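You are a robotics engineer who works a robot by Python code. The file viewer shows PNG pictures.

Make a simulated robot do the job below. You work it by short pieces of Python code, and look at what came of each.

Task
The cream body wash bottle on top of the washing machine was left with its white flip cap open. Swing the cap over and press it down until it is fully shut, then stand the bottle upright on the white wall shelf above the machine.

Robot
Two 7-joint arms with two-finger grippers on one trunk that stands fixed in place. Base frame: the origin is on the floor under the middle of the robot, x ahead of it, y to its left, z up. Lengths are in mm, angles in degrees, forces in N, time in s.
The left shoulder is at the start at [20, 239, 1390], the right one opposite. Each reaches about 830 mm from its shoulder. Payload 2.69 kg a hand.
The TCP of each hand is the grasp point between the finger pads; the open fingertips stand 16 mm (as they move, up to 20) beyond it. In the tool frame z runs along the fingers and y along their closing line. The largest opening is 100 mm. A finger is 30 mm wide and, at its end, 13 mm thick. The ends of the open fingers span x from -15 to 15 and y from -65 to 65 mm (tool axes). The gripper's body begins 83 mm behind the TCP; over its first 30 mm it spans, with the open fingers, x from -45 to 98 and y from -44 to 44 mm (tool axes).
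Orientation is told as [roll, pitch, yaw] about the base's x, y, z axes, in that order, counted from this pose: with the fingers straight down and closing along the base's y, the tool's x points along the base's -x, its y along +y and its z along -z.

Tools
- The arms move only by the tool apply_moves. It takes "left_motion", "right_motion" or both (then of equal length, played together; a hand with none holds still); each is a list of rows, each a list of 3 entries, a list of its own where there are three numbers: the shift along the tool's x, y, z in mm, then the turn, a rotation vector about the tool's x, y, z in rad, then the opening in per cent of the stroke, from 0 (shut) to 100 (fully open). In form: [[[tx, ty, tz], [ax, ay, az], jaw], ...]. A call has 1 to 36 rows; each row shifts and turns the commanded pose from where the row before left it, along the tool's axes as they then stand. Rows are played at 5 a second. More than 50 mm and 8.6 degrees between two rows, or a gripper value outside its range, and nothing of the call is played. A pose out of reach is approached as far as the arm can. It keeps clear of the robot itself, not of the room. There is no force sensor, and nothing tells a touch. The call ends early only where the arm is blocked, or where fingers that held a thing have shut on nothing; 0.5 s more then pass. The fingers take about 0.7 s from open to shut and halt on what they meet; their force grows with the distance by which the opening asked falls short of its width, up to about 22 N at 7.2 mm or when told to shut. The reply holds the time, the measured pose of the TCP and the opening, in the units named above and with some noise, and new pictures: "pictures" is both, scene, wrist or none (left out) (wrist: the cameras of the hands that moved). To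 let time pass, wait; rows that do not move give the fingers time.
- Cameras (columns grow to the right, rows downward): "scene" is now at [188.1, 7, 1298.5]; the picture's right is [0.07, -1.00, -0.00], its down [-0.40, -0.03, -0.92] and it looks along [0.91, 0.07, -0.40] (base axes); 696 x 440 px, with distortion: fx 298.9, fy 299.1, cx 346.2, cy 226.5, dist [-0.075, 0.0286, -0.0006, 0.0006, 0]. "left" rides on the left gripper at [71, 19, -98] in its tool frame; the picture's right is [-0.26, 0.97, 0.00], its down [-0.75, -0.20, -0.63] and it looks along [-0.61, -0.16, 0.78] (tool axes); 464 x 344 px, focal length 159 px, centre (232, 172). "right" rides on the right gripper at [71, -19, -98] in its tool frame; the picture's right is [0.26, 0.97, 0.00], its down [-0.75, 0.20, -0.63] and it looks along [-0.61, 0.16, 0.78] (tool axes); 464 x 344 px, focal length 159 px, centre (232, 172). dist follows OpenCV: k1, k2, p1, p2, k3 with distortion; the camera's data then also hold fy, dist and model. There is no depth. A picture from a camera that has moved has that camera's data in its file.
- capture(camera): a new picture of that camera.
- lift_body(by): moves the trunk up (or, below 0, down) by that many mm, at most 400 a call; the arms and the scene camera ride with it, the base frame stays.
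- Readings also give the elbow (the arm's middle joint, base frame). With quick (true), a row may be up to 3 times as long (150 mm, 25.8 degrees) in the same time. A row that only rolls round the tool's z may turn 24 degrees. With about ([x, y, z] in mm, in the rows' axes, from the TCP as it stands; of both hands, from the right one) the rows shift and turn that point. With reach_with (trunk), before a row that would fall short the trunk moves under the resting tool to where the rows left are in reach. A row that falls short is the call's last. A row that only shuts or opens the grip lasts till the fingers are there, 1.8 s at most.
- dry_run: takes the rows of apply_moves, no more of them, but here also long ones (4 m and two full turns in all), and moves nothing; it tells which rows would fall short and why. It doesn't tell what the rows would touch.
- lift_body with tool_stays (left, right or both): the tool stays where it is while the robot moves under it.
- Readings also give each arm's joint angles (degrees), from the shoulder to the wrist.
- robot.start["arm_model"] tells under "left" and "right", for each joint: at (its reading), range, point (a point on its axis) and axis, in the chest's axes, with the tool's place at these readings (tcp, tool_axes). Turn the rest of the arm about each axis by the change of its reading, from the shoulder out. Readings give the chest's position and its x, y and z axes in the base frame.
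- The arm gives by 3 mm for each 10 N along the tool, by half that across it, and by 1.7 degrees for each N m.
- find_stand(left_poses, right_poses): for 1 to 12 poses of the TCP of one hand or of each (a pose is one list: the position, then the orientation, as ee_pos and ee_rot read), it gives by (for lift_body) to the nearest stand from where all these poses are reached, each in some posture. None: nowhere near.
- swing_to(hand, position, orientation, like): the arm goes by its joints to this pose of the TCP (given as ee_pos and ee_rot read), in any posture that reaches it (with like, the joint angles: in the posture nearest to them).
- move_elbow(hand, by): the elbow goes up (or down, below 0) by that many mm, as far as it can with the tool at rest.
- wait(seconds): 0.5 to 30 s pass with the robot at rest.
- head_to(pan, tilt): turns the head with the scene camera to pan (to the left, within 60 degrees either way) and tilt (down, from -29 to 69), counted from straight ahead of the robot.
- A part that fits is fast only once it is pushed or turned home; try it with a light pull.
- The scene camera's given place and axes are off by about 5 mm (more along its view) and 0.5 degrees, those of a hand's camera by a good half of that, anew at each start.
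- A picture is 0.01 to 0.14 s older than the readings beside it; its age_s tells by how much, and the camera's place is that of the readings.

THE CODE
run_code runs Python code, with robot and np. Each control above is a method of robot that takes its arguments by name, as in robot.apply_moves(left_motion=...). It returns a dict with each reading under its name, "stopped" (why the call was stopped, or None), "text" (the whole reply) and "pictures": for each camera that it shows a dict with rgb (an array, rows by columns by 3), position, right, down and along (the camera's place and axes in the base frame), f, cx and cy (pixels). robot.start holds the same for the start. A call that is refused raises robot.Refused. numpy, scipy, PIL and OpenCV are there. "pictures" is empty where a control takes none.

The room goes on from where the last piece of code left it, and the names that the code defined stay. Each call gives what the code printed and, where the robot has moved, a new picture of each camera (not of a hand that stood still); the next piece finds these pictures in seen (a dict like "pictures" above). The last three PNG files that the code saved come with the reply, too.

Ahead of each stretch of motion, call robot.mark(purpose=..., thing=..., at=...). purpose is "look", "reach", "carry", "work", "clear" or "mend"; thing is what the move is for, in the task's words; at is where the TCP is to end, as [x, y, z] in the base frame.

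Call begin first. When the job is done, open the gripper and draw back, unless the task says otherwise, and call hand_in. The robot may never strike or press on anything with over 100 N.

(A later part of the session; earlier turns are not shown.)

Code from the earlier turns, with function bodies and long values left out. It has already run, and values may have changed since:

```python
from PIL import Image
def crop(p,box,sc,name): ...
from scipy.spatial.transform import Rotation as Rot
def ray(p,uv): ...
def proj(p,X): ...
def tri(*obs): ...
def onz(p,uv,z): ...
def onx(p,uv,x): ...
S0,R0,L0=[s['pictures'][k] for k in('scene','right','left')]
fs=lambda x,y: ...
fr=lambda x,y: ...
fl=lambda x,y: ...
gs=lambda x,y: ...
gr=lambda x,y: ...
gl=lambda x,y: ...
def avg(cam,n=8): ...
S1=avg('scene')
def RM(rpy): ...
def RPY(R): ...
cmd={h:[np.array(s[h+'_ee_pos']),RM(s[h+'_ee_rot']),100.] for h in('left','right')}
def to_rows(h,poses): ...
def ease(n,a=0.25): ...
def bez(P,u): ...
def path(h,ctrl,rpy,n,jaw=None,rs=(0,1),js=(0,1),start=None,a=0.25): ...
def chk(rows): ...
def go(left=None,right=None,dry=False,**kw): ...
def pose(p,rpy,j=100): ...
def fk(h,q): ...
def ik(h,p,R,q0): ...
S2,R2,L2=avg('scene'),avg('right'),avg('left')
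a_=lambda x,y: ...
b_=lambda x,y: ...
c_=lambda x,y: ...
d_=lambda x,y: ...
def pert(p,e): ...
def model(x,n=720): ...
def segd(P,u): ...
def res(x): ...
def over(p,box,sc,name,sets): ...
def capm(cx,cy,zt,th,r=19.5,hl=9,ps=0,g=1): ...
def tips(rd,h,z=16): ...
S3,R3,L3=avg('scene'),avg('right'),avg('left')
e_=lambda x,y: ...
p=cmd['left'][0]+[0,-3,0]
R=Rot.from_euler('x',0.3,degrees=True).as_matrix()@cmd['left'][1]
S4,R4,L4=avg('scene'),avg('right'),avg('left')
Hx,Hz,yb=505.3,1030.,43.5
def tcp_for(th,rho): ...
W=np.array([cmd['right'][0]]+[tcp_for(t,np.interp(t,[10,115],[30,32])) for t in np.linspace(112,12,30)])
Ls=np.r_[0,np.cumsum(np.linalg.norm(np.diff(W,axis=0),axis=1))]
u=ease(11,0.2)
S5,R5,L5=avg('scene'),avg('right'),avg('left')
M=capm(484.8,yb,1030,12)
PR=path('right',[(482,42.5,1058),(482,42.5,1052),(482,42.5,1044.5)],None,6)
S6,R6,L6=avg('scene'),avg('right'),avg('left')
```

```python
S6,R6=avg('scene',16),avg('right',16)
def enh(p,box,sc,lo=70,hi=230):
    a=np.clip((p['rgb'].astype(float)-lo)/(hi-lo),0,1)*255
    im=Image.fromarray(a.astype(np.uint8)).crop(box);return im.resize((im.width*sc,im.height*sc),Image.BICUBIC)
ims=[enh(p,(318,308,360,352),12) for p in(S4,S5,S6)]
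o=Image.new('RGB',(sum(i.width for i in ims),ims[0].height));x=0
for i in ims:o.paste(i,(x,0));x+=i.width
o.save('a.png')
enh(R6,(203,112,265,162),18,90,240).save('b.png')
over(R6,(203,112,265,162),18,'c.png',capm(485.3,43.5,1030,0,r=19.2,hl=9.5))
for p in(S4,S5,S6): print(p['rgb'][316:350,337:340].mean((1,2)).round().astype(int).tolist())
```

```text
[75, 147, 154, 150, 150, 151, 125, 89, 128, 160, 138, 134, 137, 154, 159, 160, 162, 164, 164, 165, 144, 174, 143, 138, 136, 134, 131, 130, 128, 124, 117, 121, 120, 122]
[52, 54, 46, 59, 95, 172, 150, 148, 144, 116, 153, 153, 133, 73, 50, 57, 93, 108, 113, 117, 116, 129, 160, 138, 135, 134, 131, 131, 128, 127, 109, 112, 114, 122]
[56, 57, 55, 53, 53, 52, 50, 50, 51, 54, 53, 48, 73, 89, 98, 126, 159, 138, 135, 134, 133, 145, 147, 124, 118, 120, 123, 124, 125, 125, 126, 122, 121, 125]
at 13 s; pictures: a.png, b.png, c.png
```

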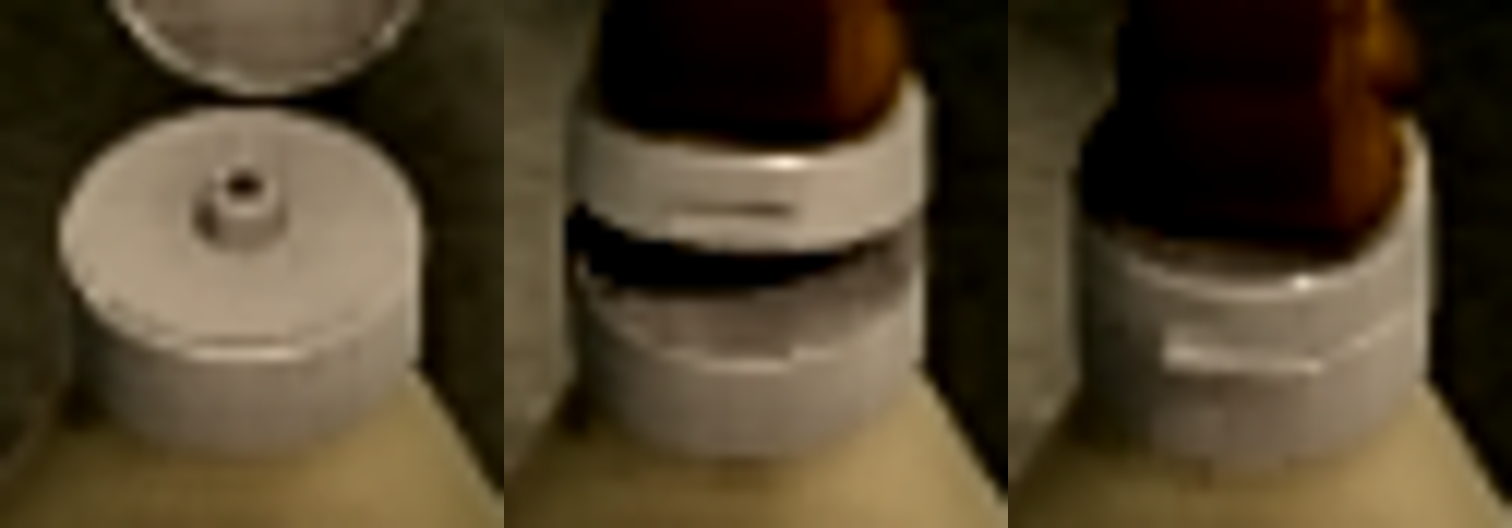

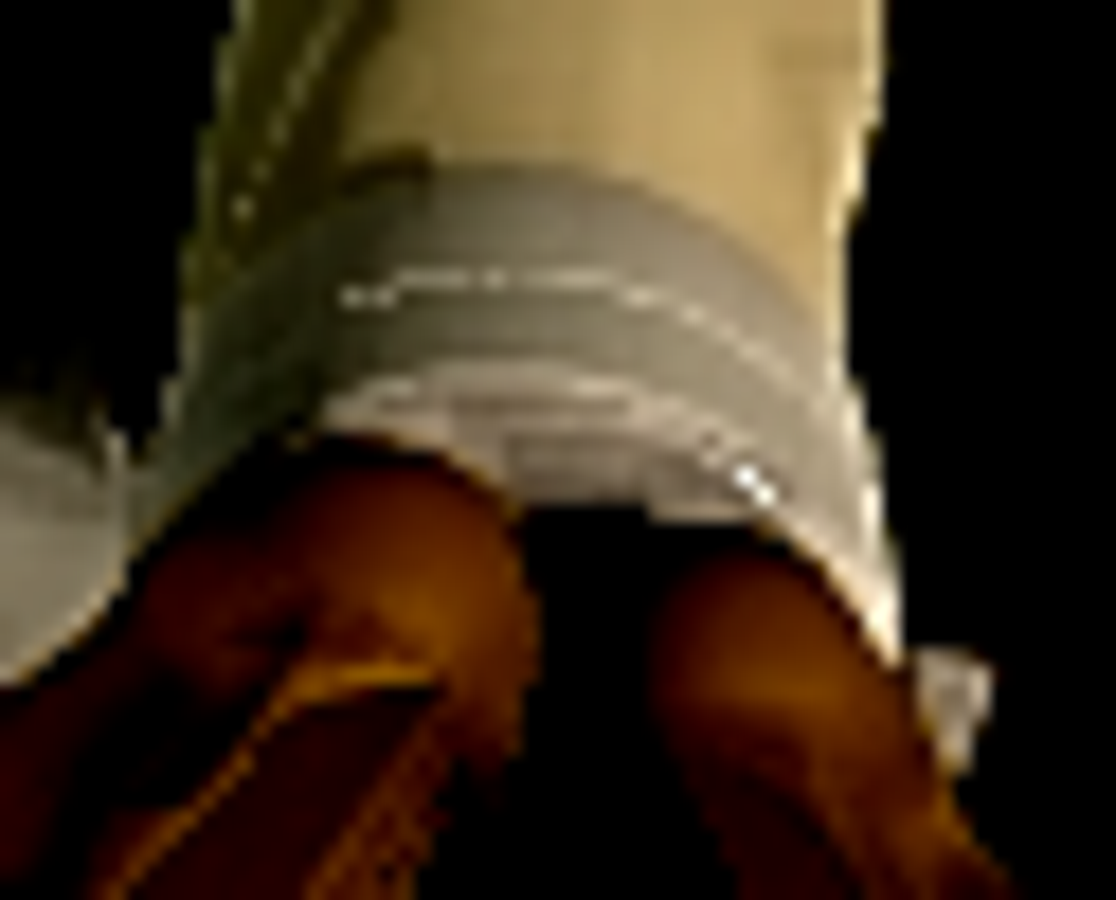

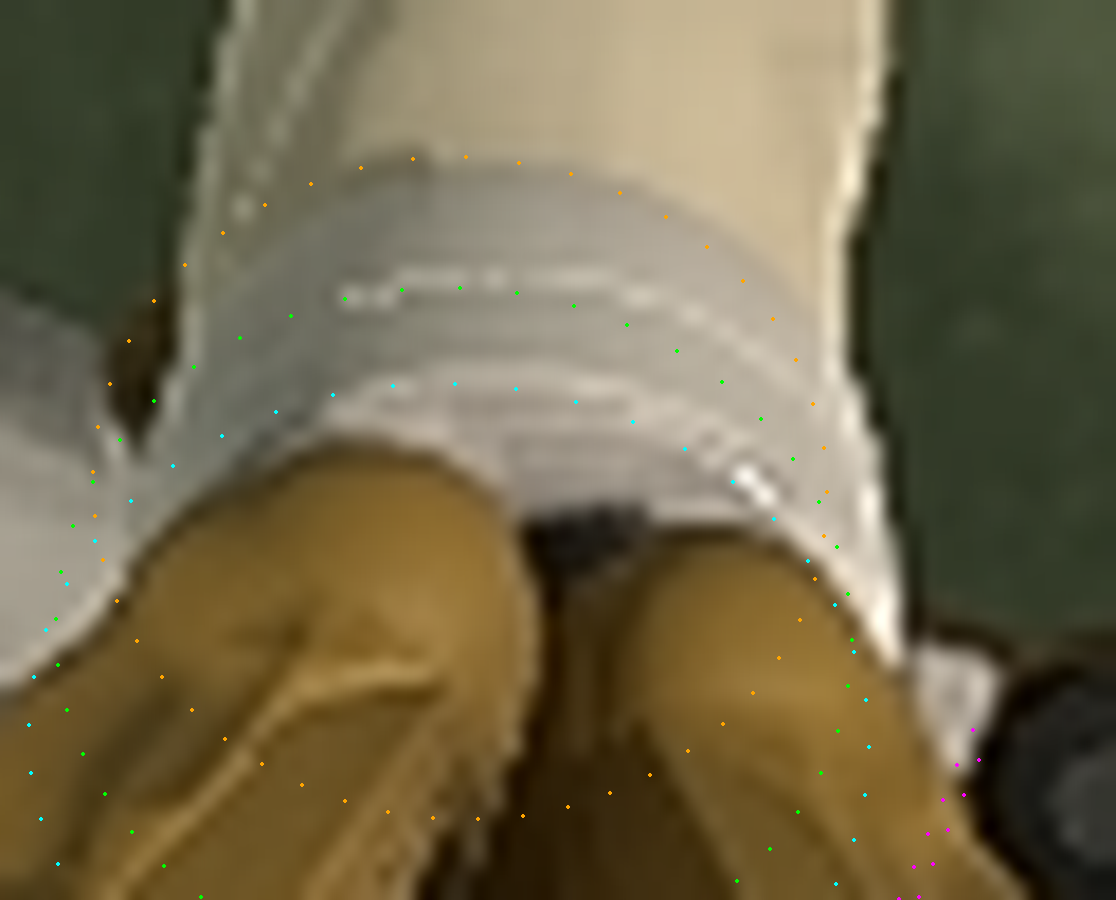

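```python
PR=path('right',[(482.5,42.5,1040.3)],None,2)
robot.mark(purpose='work',thing='white flip cap',at=[482,44,1051])
r=go(right=PR)
S7,R7=avg('scene',12),avg('right',12)
ims=[enh(p,(318,308,360,352),12) for p in(S6,S7)]
def cat(ims,name):
    o=Image.new('RGB',(sum(i.width for i in ims),max(i.height for i in ims)));x=0
    for i in ims:o.paste(i,(x,0));x+=i.width
    o.save(name)
cat(ims,'a.png');cat([enh(p,(203,112,265,162),12,90,240) for p in(R6,R7)],'b.png')
for p in(S6,S7): print(p['rgb'][316:350,337:340].mean((1,2)).round().astype(int).tolist())
print(R6['position'],R7['position'])
```

```text
right 2 rows, max (np.float64(2.1), np.float64(0.0))
clock: 13.9
left_ee_pos: [484.4, 46.1, 925.9]
left_ee_rot: [0.2, -60.0, -0.1]
left_grip_width: 64.1
left_joint angles: [78.7, -9.9, 23.7, 87.8, -163.5, -75.5, 155.3]
left_elbow: [324.0, 170.7, 1301.7]
right_ee_pos: [483.1, 45.4, 1054.0]
right_ee_rot: [0.1, -0.6, 90.1]
right_grip_width: 0.1
right_joint angles: [98.1, -5.8, 52.2, 71.0, -67.5, -56.6, -22.6]
right_elbow: [336.7, -181.9, 1415.0]
right joints allow a turn about the tool's z of: [190.0, -140.0]
trunk travel left (down, up): [-617.0, 73.0]
chest position: [23.4, -0.2, 1388.9]
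chest axes: [[0.9999, 0.0, -0.0159], [0.0, 1.0, 0.0], [0.0159, 0.0, 0.9999]]
head pan, tilt: [4.2, 22.8]
left meas-cmd [0.4 1.6 1.9] [-0.2 -0.   0.1]
right meas-cmd [ 0.6  2.9 13.7] [0.6 0.1 0.1]
[56, 57, 55, 53, 53, 52, 50, 50, 51, 54, 53, 48, 73, 89, 98, 126, 159, 138, 135, 134, 133, 145, 147, 124, 118, 120, 123, 124, 125, 125, 126, 122, 121, 125]
[57, 56, 55, 53, 53, 51, 51, 51, 53, 54, 47, 73, 90, 88, 117, 158, 137, 134, 131, 129, 140, 137, 118, 120, 121, 121, 123, 126, 126, 125, 119, 123, 122, 126]
[ 500.3  -27.3 1150.2] [ 501.8  -26.1 1149.7]
at 14 s; pictures: scene, a.png, b.png
```

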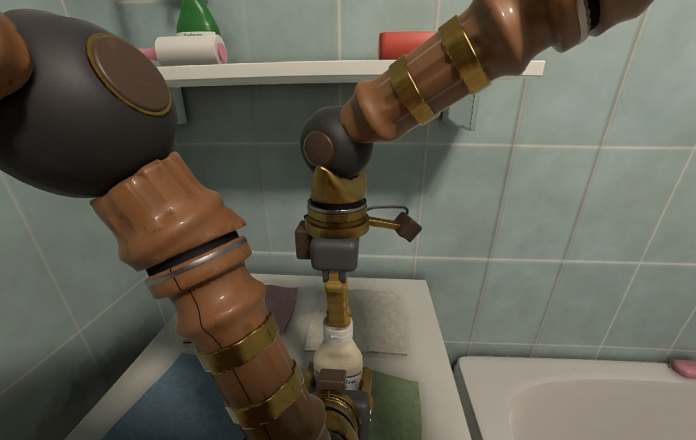

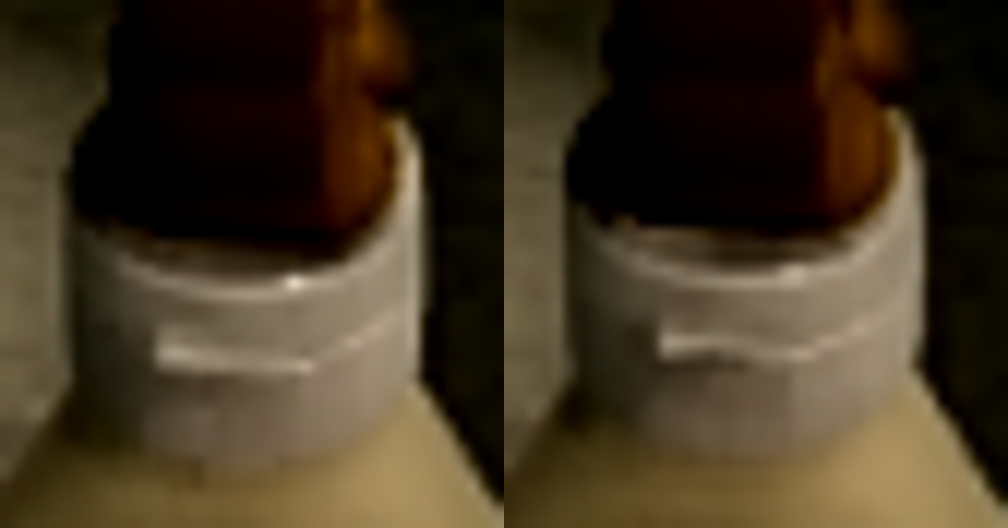

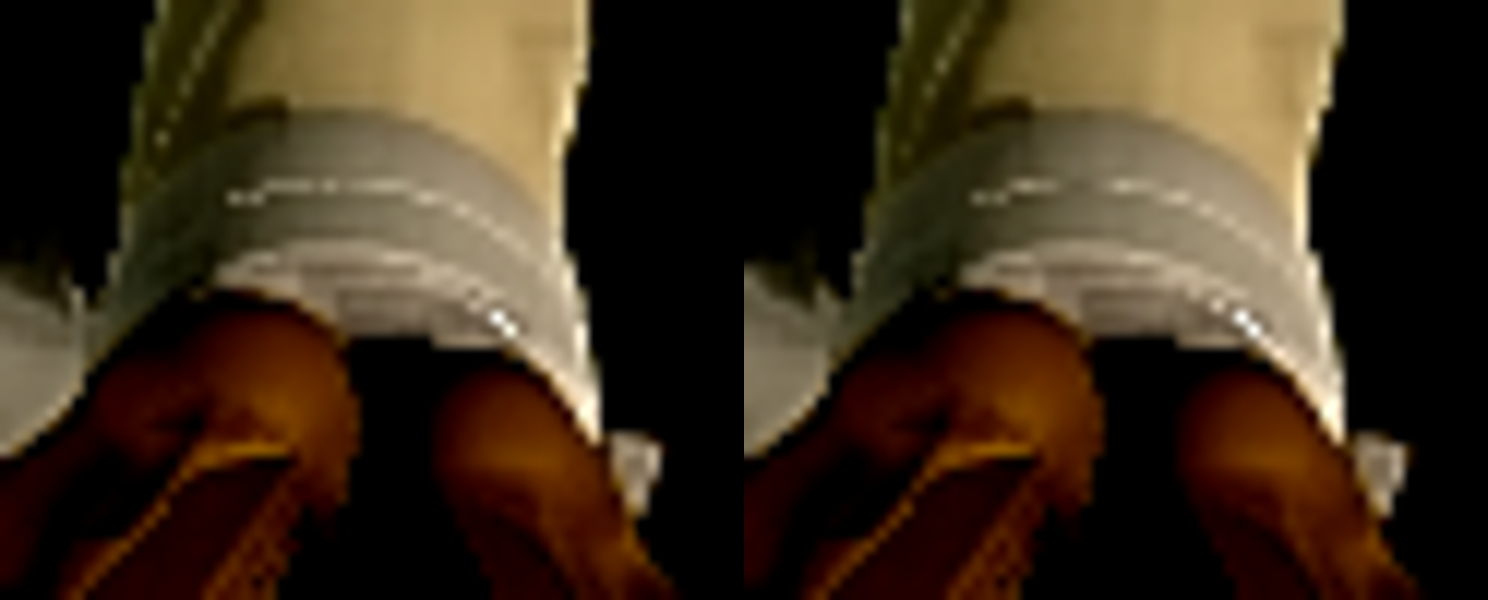

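```python
PR=path('right',[(482,43,1115),(475,10,1125),(440,-170,1130)],None,9,jaw=100,js=(0.25,0.9),a=0.3)
print([p[0].round().tolist() for p in PR])
robot.mark(purpose='clear',thing='white flip cap',at=[440,-170,1130])
r=go(right=PR)
S8,R8,L8=avg('scene',16),avg('right',8),avg('left',8)
cat([enh(p,(318,308,360,352),12) for p in(S4,S7,S8)],'a.png')
for p in(S4,S7,S8): print(p['rgb'][316:350,337:340].mean((1,2)).round().astype(int).tolist())
crop(L8,(100,0,380,344),3,'c.png')
```

```text
[[482.0, 42.0, 1051.0], [481.0, 37.0, 1079.0], [476.0, 14.0, 1107.0], [469.0, -21.0, 1119.0], [462.0, -58.0, 1124.0], [455.0, -95.0, 1127.0], [448.0, -131.0, 1129.0], [442.0, -159.0, 1130.0], [440.0, -170.0, 1130.0]]
right 9 rows, max (np.float64(37.6), np.float64(0.0))
clock: 16.2
left_ee_pos: [482.5, 46.7, 925.0]
left_ee_rot: [0.4, -60.4, -0.3]
left_grip_width: 64.1
left_joint angles: [78.8, -10.1, 23.7, 88.2, -163.6, -76.3, 155.4]
left_elbow: [325.7, 169.7, 1302.5]
right_ee_pos: [440.1, -170.2, 1131.9]
right_ee_rot: [-0.3, -0.6, 90.2]
right_grip_width: 99.8
right_joint angles: [117.9, 30.7, 45.0, 109.8, -75.3, -54.5, -25.0]
right_elbow: [283.5, -383.8, 1504.5]
right joints allow a turn about the tool's z of: [270.0, -140.0]
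trunk travel left (down, up): [-617.0, 73.0]
chest position: [24.8, -0.3, 1389.1]
chest axes: [[0.9999, 0.0, -0.0173], [0.0, 1.0, 0.0], [0.0173, 0.0, 0.9999]]
head pan, tilt: [4.2, 22.8]
left meas-cmd [-1.5  2.2  1. ] [-0.1 -0.4  0. ]
right meas-cmd [ 0.1 -0.2  1.9] [ 0.6 -0.3  0.2]
[75, 147, 154, 150, 150, 151, 125, 89, 128, 160, 138, 134, 137, 154, 159, 160, 162, 164, 164, 165, 144, 174, 143, 138, 136, 134, 131, 130, 128, 124, 117, 121, 120, 122]
[57, 56, 55, 53, 53, 51, 51, 51, 53, 54, 47, 73, 90, 88, 117, 158, 137, 134, 131, 129, 140, 137, 118, 120, 121, 121, 123, 126, 126, 125, 119, 123, 122, 126]
[161, 162, 163, 164, 164, 165, 165, 166, 167, 167, 167, 167, 168, 168, 175, 169, 140, 134, 135, 139, 145, 151, 131, 119, 120, 120, 122, 125, 125, 124, 114, 118, 117, 123]
at 16 s; pictures: scene, right, a.png, c.png
```

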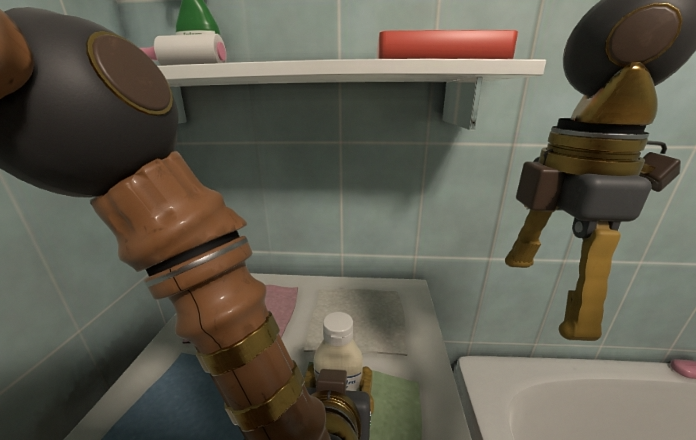

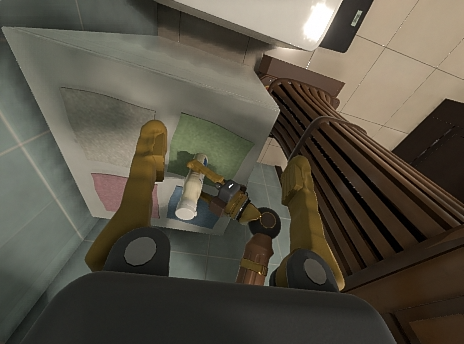

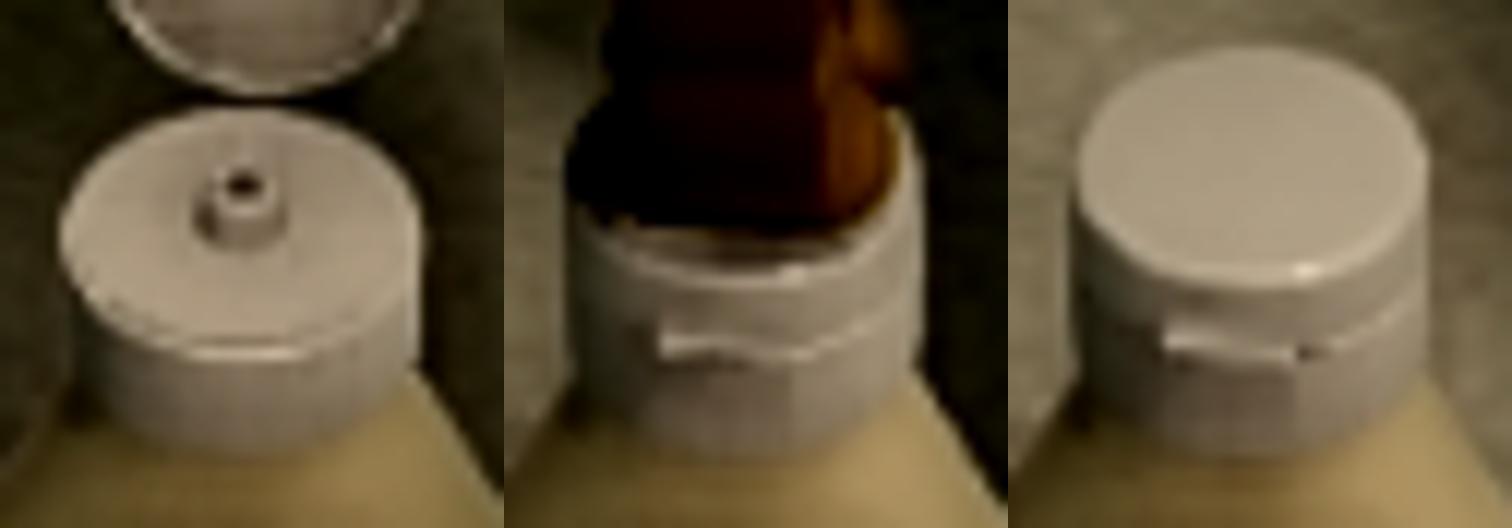

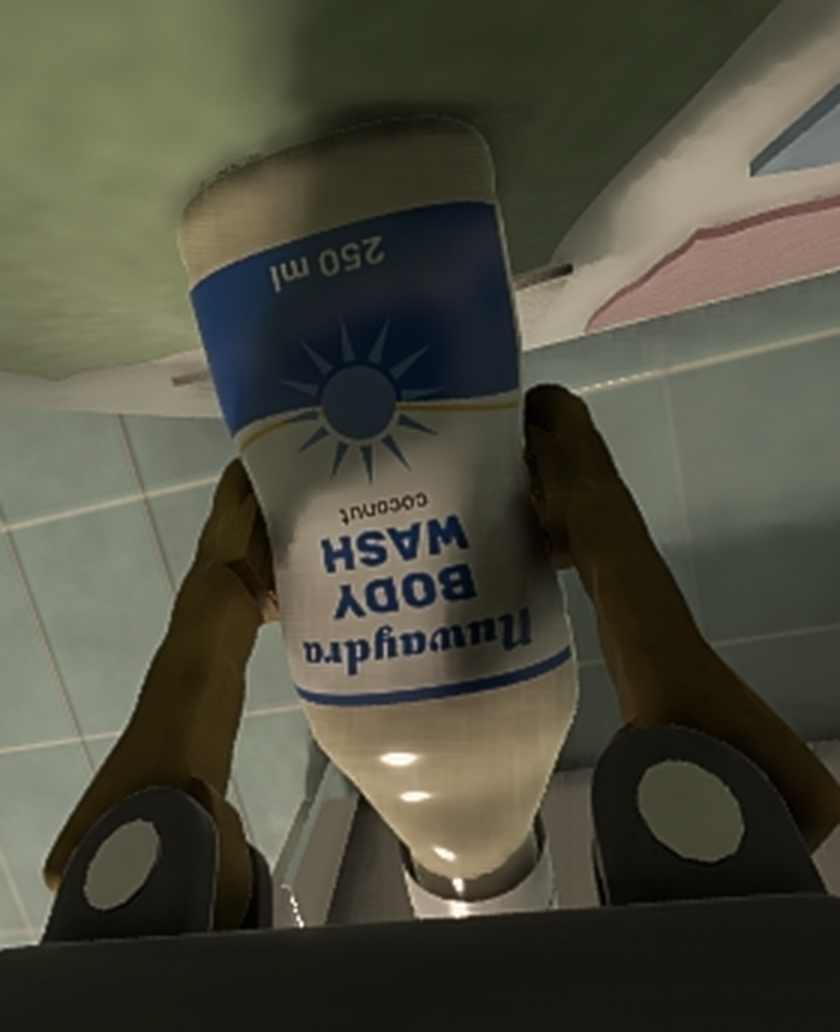

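```python
print(RPY(cmd['left'][1]),cmd['left'][0])
A=path('left',[(484,45,1000),(520,110,1080),(535,122,1165)],None,9,a=0.3)
B=path('left',[(550,130,1300),(560,128,1480),(640,125,1455),(735,123,1440)],None,15,start=A[-1],a=0.25)
r_=go(left=A+B,dry=True)
q=np.array(r['left_joint angles'])
for p,R,_ in A+B:
    q,e=ik('left',p,R,q);print(p.round(),q.round(),round(e,2),'elbow',fk('left',q)[2][3].round())
```

```text
[  0.6  -60.    -0.52] [484.   44.5 924. ]
left 24 rows, max (np.float64(36.7), np.float64(0.0))
every row is in reach
[484.  45. 935.] [  80.  -10.   24.   90. -163.  -76.  155.] 0.0 elbow [ 349.  170. 1305.]
[487.  50. 962.] [  85.   -9.   26.   96. -162.  -77.  155.] 0.01 elbow [ 356.  177. 1331.]
[493.  60. 996.] [  91.   -6.   27.  102. -161.  -78.  155.] 0.01 elbow [ 363.  189. 1364.]
[ 501.   74. 1029.] [  97.   -4.   27.  108. -161.  -77.  154.] 0.01 elbow [ 365.  203. 1398.]
[ 510.   88. 1062.] [ 103.   -1.   28.  112. -160.  -75.  154.] 0.01 elbow [ 364.  219. 1431.]
[ 519.  102. 1095.] [ 109.    2.   28.  116. -160.  -72.  153.] 0.01 elbow [ 359.  236. 1464.]
[ 527.  114. 1128.] [ 115.    5.   28.  119. -159.  -69.  151.] 0.01 elbow [ 349.  251. 1496.]
[ 533.  120. 1155.] [ 120.    7.   28.  121. -157.  -66.  149.] 0.01 elbow [ 339.  261. 1520.]
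[ 535.  122. 1165.] [ 121.    7.   28.  121. -157.  -65.  149.] 0.0 elbow [ 334.  265. 1529.]
[ 536.  122. 1172.] [ 123.    7.   29.  122. -156.  -64.  148.] 0.0 elbow [ 331.  266. 1535.]
[ 538.  123. 1191.] [ 126.    8.   29.  123. -154.  -62.  147.] 0.0 elbow [ 322.  270. 1551.]
[ 541.  125. 1220.] [ 131.    9.   30.  124. -151.  -59.  144.] 0.01 elbow [ 306.  276. 1574.]
[ 545.  126. 1253.] [ 136.   10.   30.  124. -147.  -55.  141.] 0.01 elbow [ 287.  281. 1598.]
[ 550.  126. 1287.] [ 142.   11.   30.  123. -142.  -51.  137.] 0.01 elbow [ 266.  284. 1620.]
[ 555.  127. 1320.] [ 147.   11.   30.  122. -136.  -46.  133.] 0.01 elbow [ 245.  284. 1638.]
[ 563.  127. 1352.] [ 151.   10.   30.  119. -130.  -41.  128.] 0.02 elbow [ 225.  282. 1653.]
[ 575.  127. 1384.] [ 155.    9.   29.  115. -123.  -35.  121.] 0.02 elbow [ 209.  275. 1665.]
[ 591.  127. 1413.] [ 157.    8.   27.  110. -113.  -31.  112.] 0.03 elbow [ 201.  268. 1670.]
[ 615.  126. 1436.] [ 155.    7.   27.  102. -103.  -28.  100.] 0.04 elbow [ 206.  264. 1668.]
[ 647.  125. 1447.] [151.   7.  28.  93. -96. -28.  90.] 0.04 elbow [ 226.  263. 1655.]
[ 680.  124. 1448.] [146.   7.  30.  84. -91. -29.  81.] 0.03 elbow [ 251.  261. 1636.]
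[ 709.  124. 1444.] [140.   6.  31.  76. -87. -30.  74.] 0.03 elbow [ 273.  258. 1616.]
[ 728.  123. 1441.] [136.   6.  33.  70. -85. -31.  69.] 0.02 elbow [ 288.  255. 1600.]
[ 735.  123. 1440.] [135.   6.  34.  67. -84. -31.  67.] 0.01 elbow [ 294.  253. 1594.]
at 16 s; pictures: scene
```

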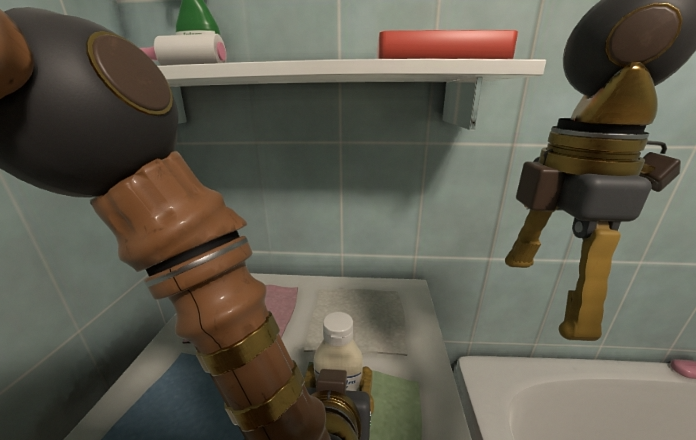

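```python
robot.mark(purpose='carry',thing='body wash bottle',at=[735,125,1418])
r=go(left=A)
S9,L9=avg('scene',16),avg('left',8)
c=proj(S9,np.array(r['left_ee_pos'])+[0,-3,105])[0].astype(int);print(c)
enh(S9,(c[0]-35,c[1]-25,c[0]+35,c[1]+30),14,30,240).save('a.png')
crop(L9,(100,0,380,344),3,'c.png')
```

```text
left 9 rows, max (np.float64(36.7), np.float64(0.0))
clock: 18.4
left_ee_pos: [534.2, 123.9, 1164.9]
left_ee_rot: [0.2, -60.2, -0.2]
left_grip_width: 64.1
left_joint angles: [121.8, 7.2, 27.8, 122.0, -157.2, -65.2, 149.6]
left_elbow: [306.1, 264.1, 1539.2]
right_ee_pos: [440.3, -169.9, 1131.6]
right_ee_rot: [-0.2, -0.4, 90.2]
right_grip_width: 99.8
right_joint angles: [117.9, 30.5, 45.0, 109.7, -75.2, -54.6, -25.0]
right_elbow: [282.3, -382.1, 1505.6]
left joints allow a turn about the tool's z of: [60.0, -60.0]
trunk travel left (down, up): [-617.0, 73.0]
chest position: [25.1, -0.2, 1388.9]
chest axes: [[0.9998, 0.0, -0.0176], [0.0, 1.0, -0.0001], [0.0176, 0.0001, 0.9998]]
head pan, tilt: [4.2, 22.8]
left meas-cmd [-0.8  1.9 -0.1] [-0.2 -0.2 -0. ]
right meas-cmd [0.3 0.1 1.6] [ 0.4 -0.2  0.2]
[268 123]
at 18 s; pictures: scene, left, a.png, c.png
```

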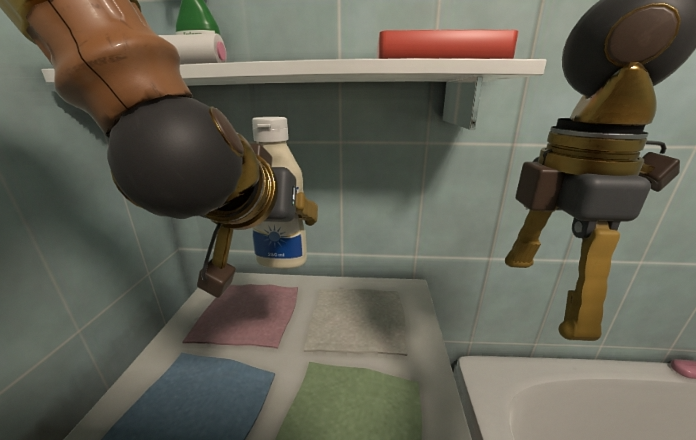

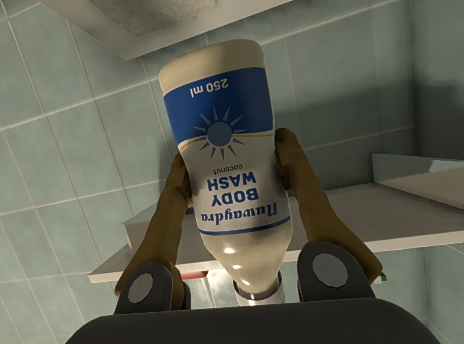

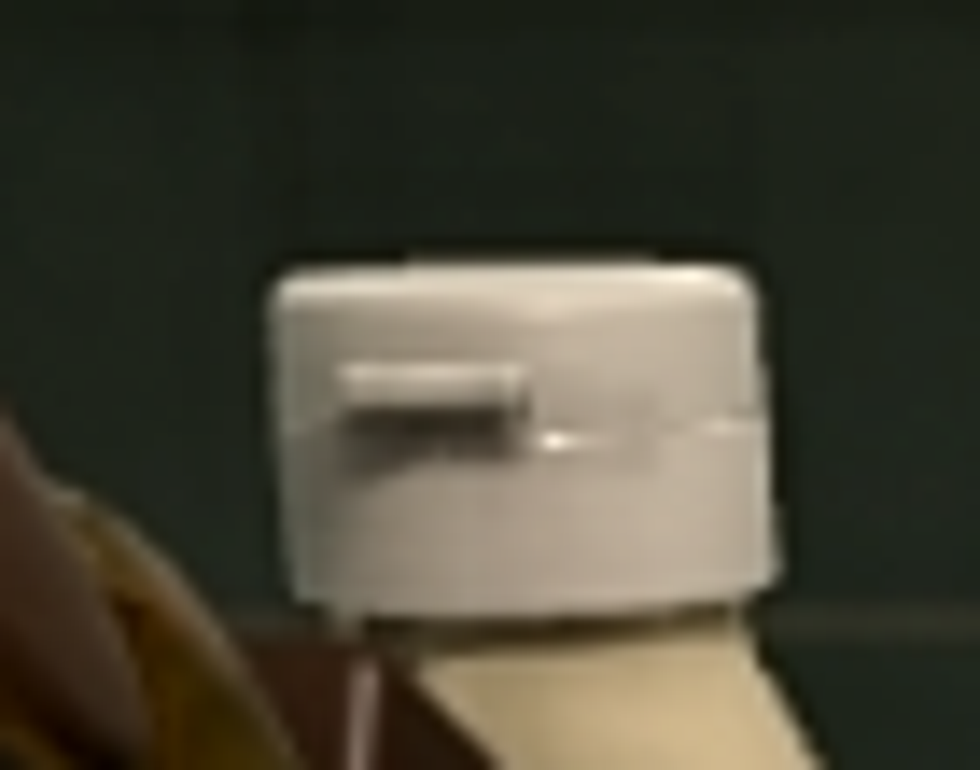

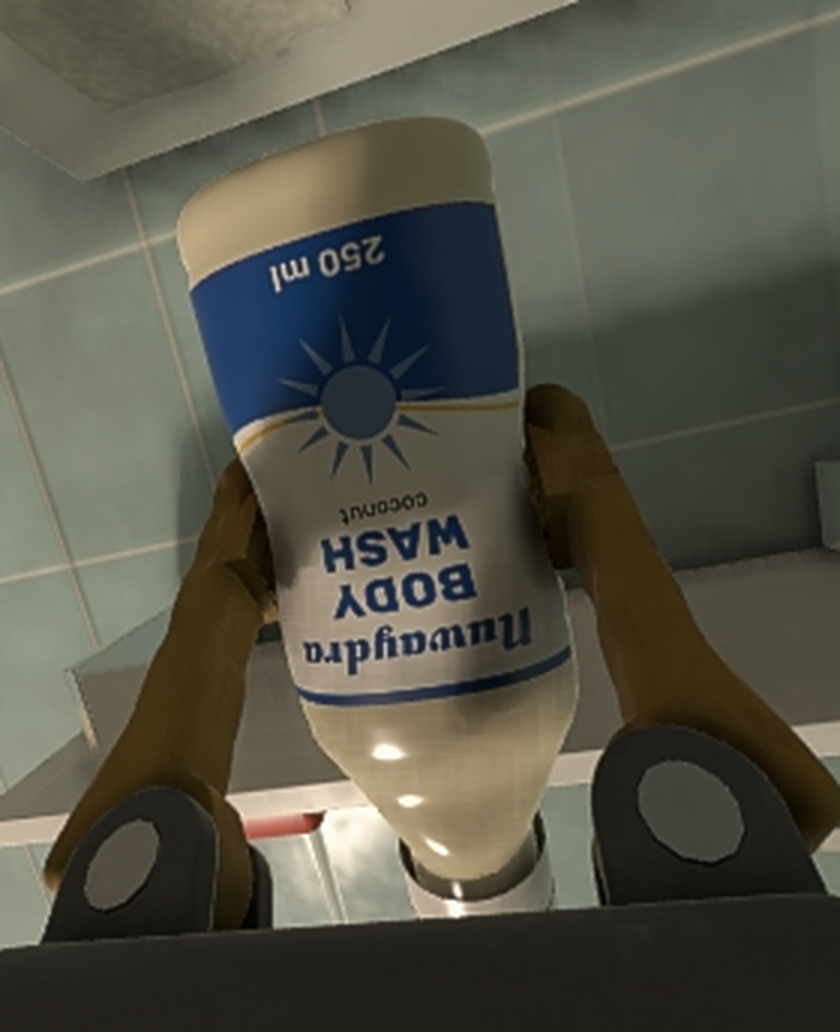

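```python
def line_xz(obs):
    A=[];b=[]
    for p,uv in obs:
        o,d=ray(p,uv);n=np.array([d[2],-d[0]]);n/=np.linalg.norm(n);A.append(n);b.append(n@o[[0,2]])
    x=np.linalg.lstsq(np.array(A),np.array(b),rcond=None)[0];return x.round(1),(np.array(A)@x-b).round(1)
EO=[(L9,e_(300,812)),(L9,e_(800,753)),(S9,(340,60.5)),(L0,gl(660,238)),(R0,gr(580,196))]
xz,e=line_xz(EO);print(xz,e)
if 645<xz[0]<680 and 1335<xz[1]<1356:
    robot.mark(purpose='carry',thing='body wash bottle',at=[740,125,1418])
    B=path('left',[(550,130,1300),(555,128,1485),(640,125,1458),(740,123,1438)],None,14,a=0.25)
    r=go(left=B)
    S10,L10=avg('scene',8),avg('left',8)
    crop(L10,(0,0,464,200),3,'a.png');crop(S10,(200,0,400,110),6,'b.png')
```

```text
[ 655.2 1348.8] [ 2.6  0.6 -4.1  4.  -1.7]
left 14 rows, max (np.float64(36.6), np.float64(0.0))
clock: 21.6
left_ee_pos: [738.2, 126.7, 1438.2]
left_ee_rot: [-0.1, -60.1, 0.1]
left_grip_width: 64.1
left_joint angles: [136.7, 2.1, 26.4, 67.2, -75.5, -25.9, 65.0]
left_elbow: [259.0, 239.8, 1605.4]
right_ee_pos: [440.3, -170.2, 1131.9]
right_ee_rot: [-0.2, -0.5, 90.2]
right_grip_width: 99.8
right_joint angles: [118.0, 30.6, 44.9, 109.7, -75.3, -54.5, -25.0]
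right_elbow: [283.9, -385.8, 1505.0]
left joints allow a turn about the tool's z of: [230.0, -160.0]
trunk travel left (down, up): [-617.0, 73.0]
chest position: [25.2, -0.2, 1389.1]
chest axes: [[0.9998, 0.0, -0.0177], [0.0, 1.0, -0.0001], [0.0177, 0.0001, 0.9998]]
head pan, tilt: [4.2, 22.8]
left meas-cmd [-1.8  3.7  0.2] [-0.3 -0.1  0. ]
right meas-cmd [ 0.3 -0.2  1.9] [ 0.5 -0.2  0.2]
at 22 s; pictures: scene, left, a.png, b.png
```

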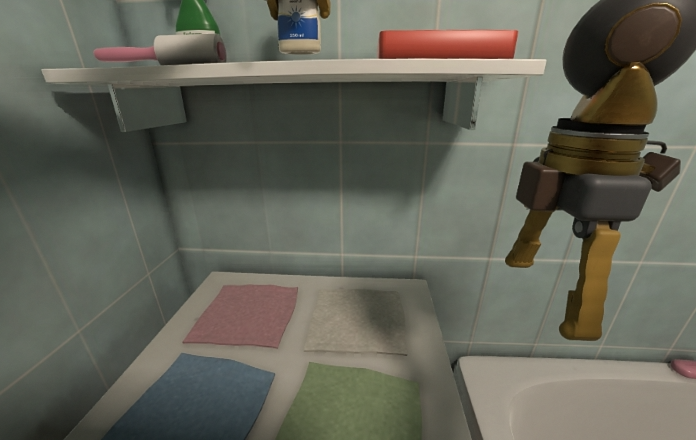

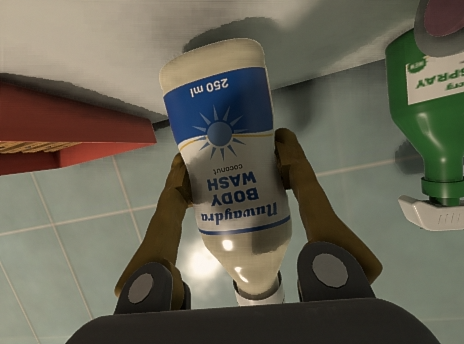

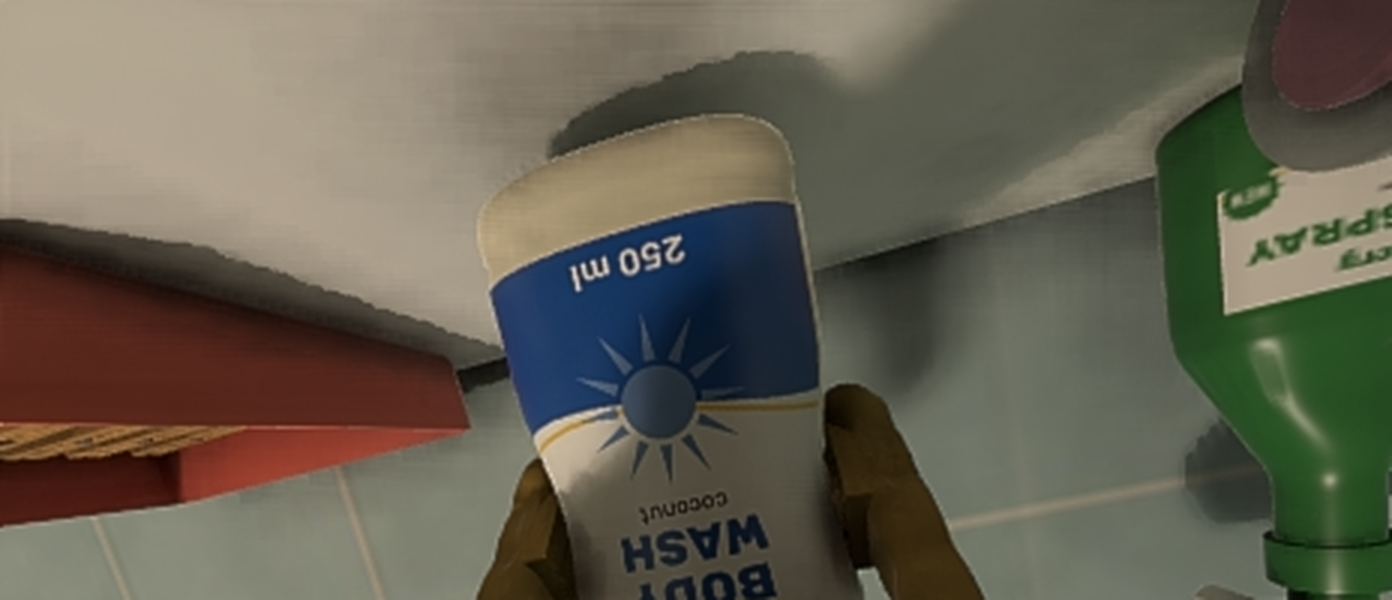

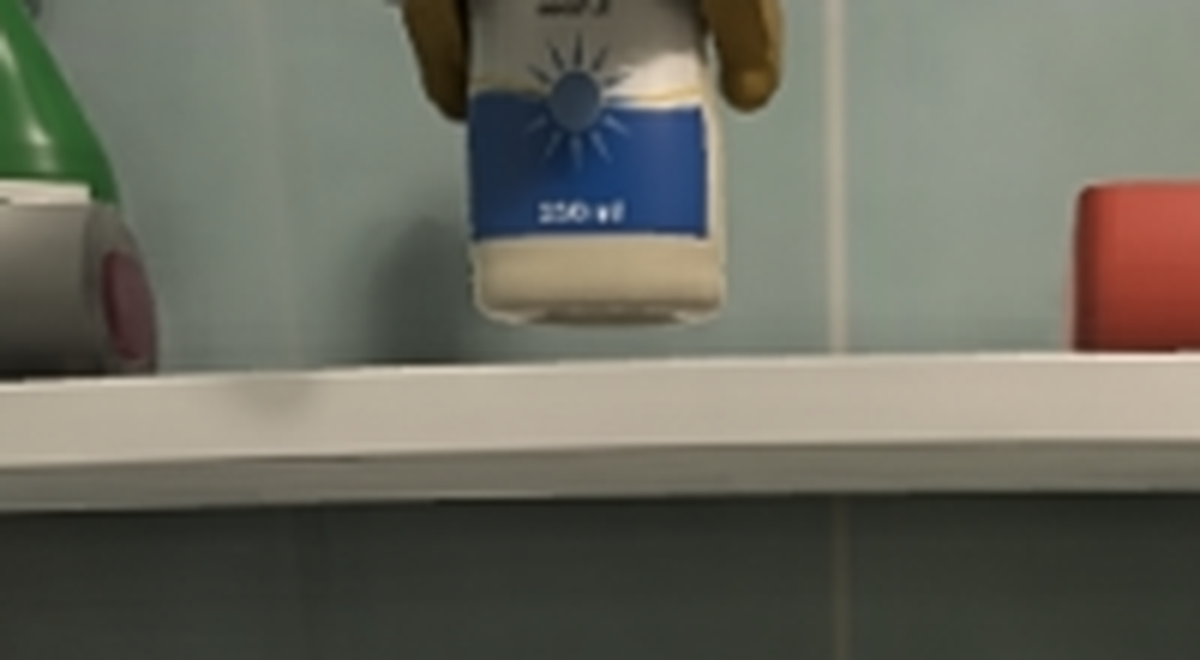

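```python
zb=onx(S10,(200+598/6-.5,317/6-.5),738)[2];zs=onx(S10,(200+598/6-.5,361/6-.5),658)[2]
print(zb,zs,zb-zs, 'back edge',onx(L10,(1000/3-.5,219/3-.5),895))
gap=zb-zs
if 12<gap<30:
    robot.mark(purpose='carry',thing='body wash bottle',at=[738,126,round(1438-gap,1)])
    C=path('left',[cmd['left'][0]-[0,0,gap+1.0]],None,5,a=0.45)
    r=go(left=C)
    S11,L11=avg('scene',8),avg('left',8)
    print(L10['position'],L11['position'])
    cat([enh(p,(140,0,310,130),4,0,220) for p in(L10,L11)],'a.png');crop(S11,(200,0,400,110),6,'b.png')
```

```text
1366.4 1347.1 19.300000000000182 back edge [ 895.   282.7 1350.7]
left 5 rows, max (np.float64(5.9), np.float64(0.0))
clock: 23.0
left_ee_pos: [737.5, 125.6, 1421.2]
left_ee_rot: [0.2, -60.0, -0.2]
left_grip_width: 64.1
left_joint angles: [136.2, 0.7, 23.6, 68.6, -77.5, -23.1, 69.2]
left_elbow: [265.1, 226.7, 1603.2]
right_ee_pos: [439.8, -170.4, 1132.0]
right_ee_rot: [-0.3, -0.5, 90.2]
right_grip_width: 99.8
right_joint angles: [117.9, 30.6, 44.9, 109.7, -75.3, -54.5, -25.0]
right_elbow: [283.9, -385.8, 1505.0]
left joints allow a turn about the tool's z of: [230.0, -150.0]
trunk travel left (down, up): [-617.0, 73.0]
chest position: [24.6, -0.5, 1389.2]
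chest axes: [[0.9999, 0.0, -0.0171], [0.0, 1.0, 0.0001], [0.0171, -0.0001, 0.9999]]
head pan, tilt: [4.2, 22.8]
left meas-cmd [-2.5  2.6  3.5] [-0.2 -0.  -0. ]
right meas-cmd [-0.2 -0.4  2. ] [ 0.5 -0.3  0.2]
[ 617.4  144.8 1427.4] [ 617.   145.3 1411.1]
at 23 s; pictures: scene, left, a.png, b.png
```

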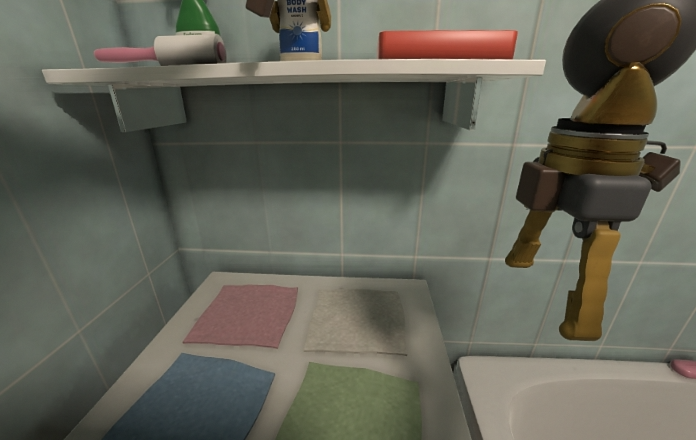

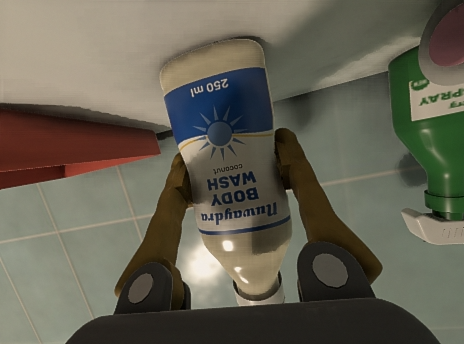

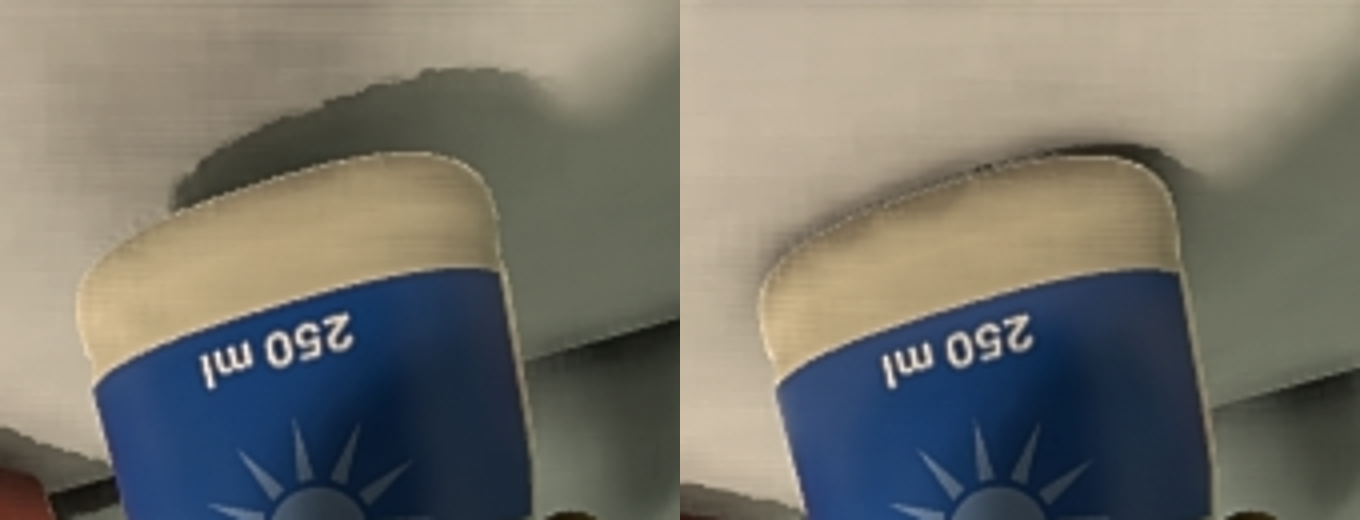

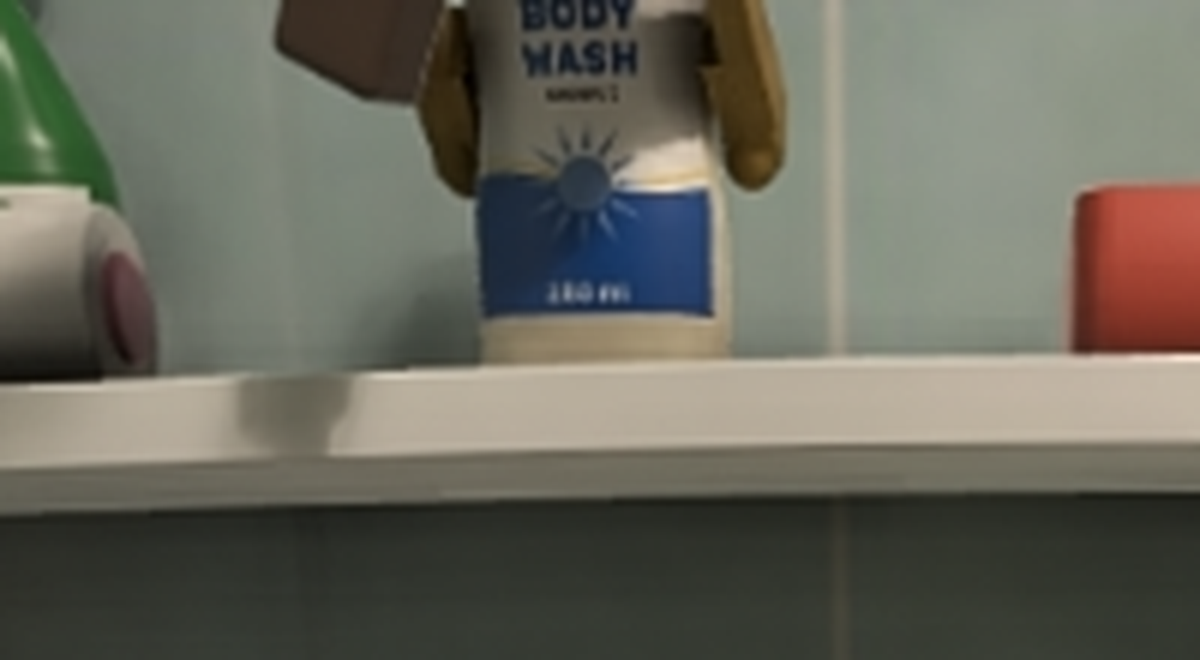

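```python
p,R,_=cmd['left'];p1=p+[0,0,2.5]
D=[(p1,R,70),(p1,R,100)]
D+=path('left',[p1+[-70,0,8],p1+[-150,0,40]],None,7,start=D[-1],a=0.35)
robot.mark(purpose='clear',thing='body wash bottle',at=D[-1][0].round(1).tolist())
r=go(left=D)
S12,L12=avg('scene',8),avg('left',12)
Image.fromarray(L12['rgb']).rotate(180).resize((1160,860),Image.LANCZOS).save('a.png')
c=proj(L12,[738,123,1528])[0].astype(int)
enh(L12,(c[0]-25,c[1]-22,c[0]+28,c[1]+24),16,20,220).rotate(180).save('b.png')
o=Image.new('RGB',(1392,440));o.paste(Image.fromarray(S1['rgb']),(0,0));o.paste(Image.fromarray(S12['rgb']),(696,0));o.save('c.png')
```

```text
left 9 rows, max (np.float64(29.5), np.float64(0.0))
clock: 25.5
left_ee_pos: [587.9, 126.4, 1460.2]
left_ee_rot: [0.2, -59.8, -0.2]
left_grip_width: 99.9
left_joint angles: [165.2, -1.5, 19.2, 105.9, -92.8, -18.2, 99.1]
left_elbow: [128.7, 220.7, 1696.8]
right_ee_pos: [440.2, -170.5, 1131.7]
right_ee_rot: [-0.2, -0.4, 90.2]
right_grip_width: 99.8
right_joint angles: [117.8, 30.5, 44.9, 109.6, -75.3, -54.5, -25.0]
right_elbow: [284.2, -388.2, 1506.1]
left joints allow a turn about the tool's z of: [260.0, -230.0]
trunk travel left (down, up): [-617.0, 73.0]
chest position: [23.7, -0.5, 1389.6]
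chest axes: [[0.9998, 0.0, -0.0175], [0.0, 1.0, 0.0001], [0.0175, -0.0001, 0.9998]]
head pan, tilt: [4.2, 22.8]
left meas-cmd [-2.1  3.4  0. ] [-0.2  0.2 -0. ]
right meas-cmd [ 0.2 -0.5  1.7] [ 0.4 -0.2  0.2]
at 26 s; pictures: scene, left, a.png, b.png, c.png
```

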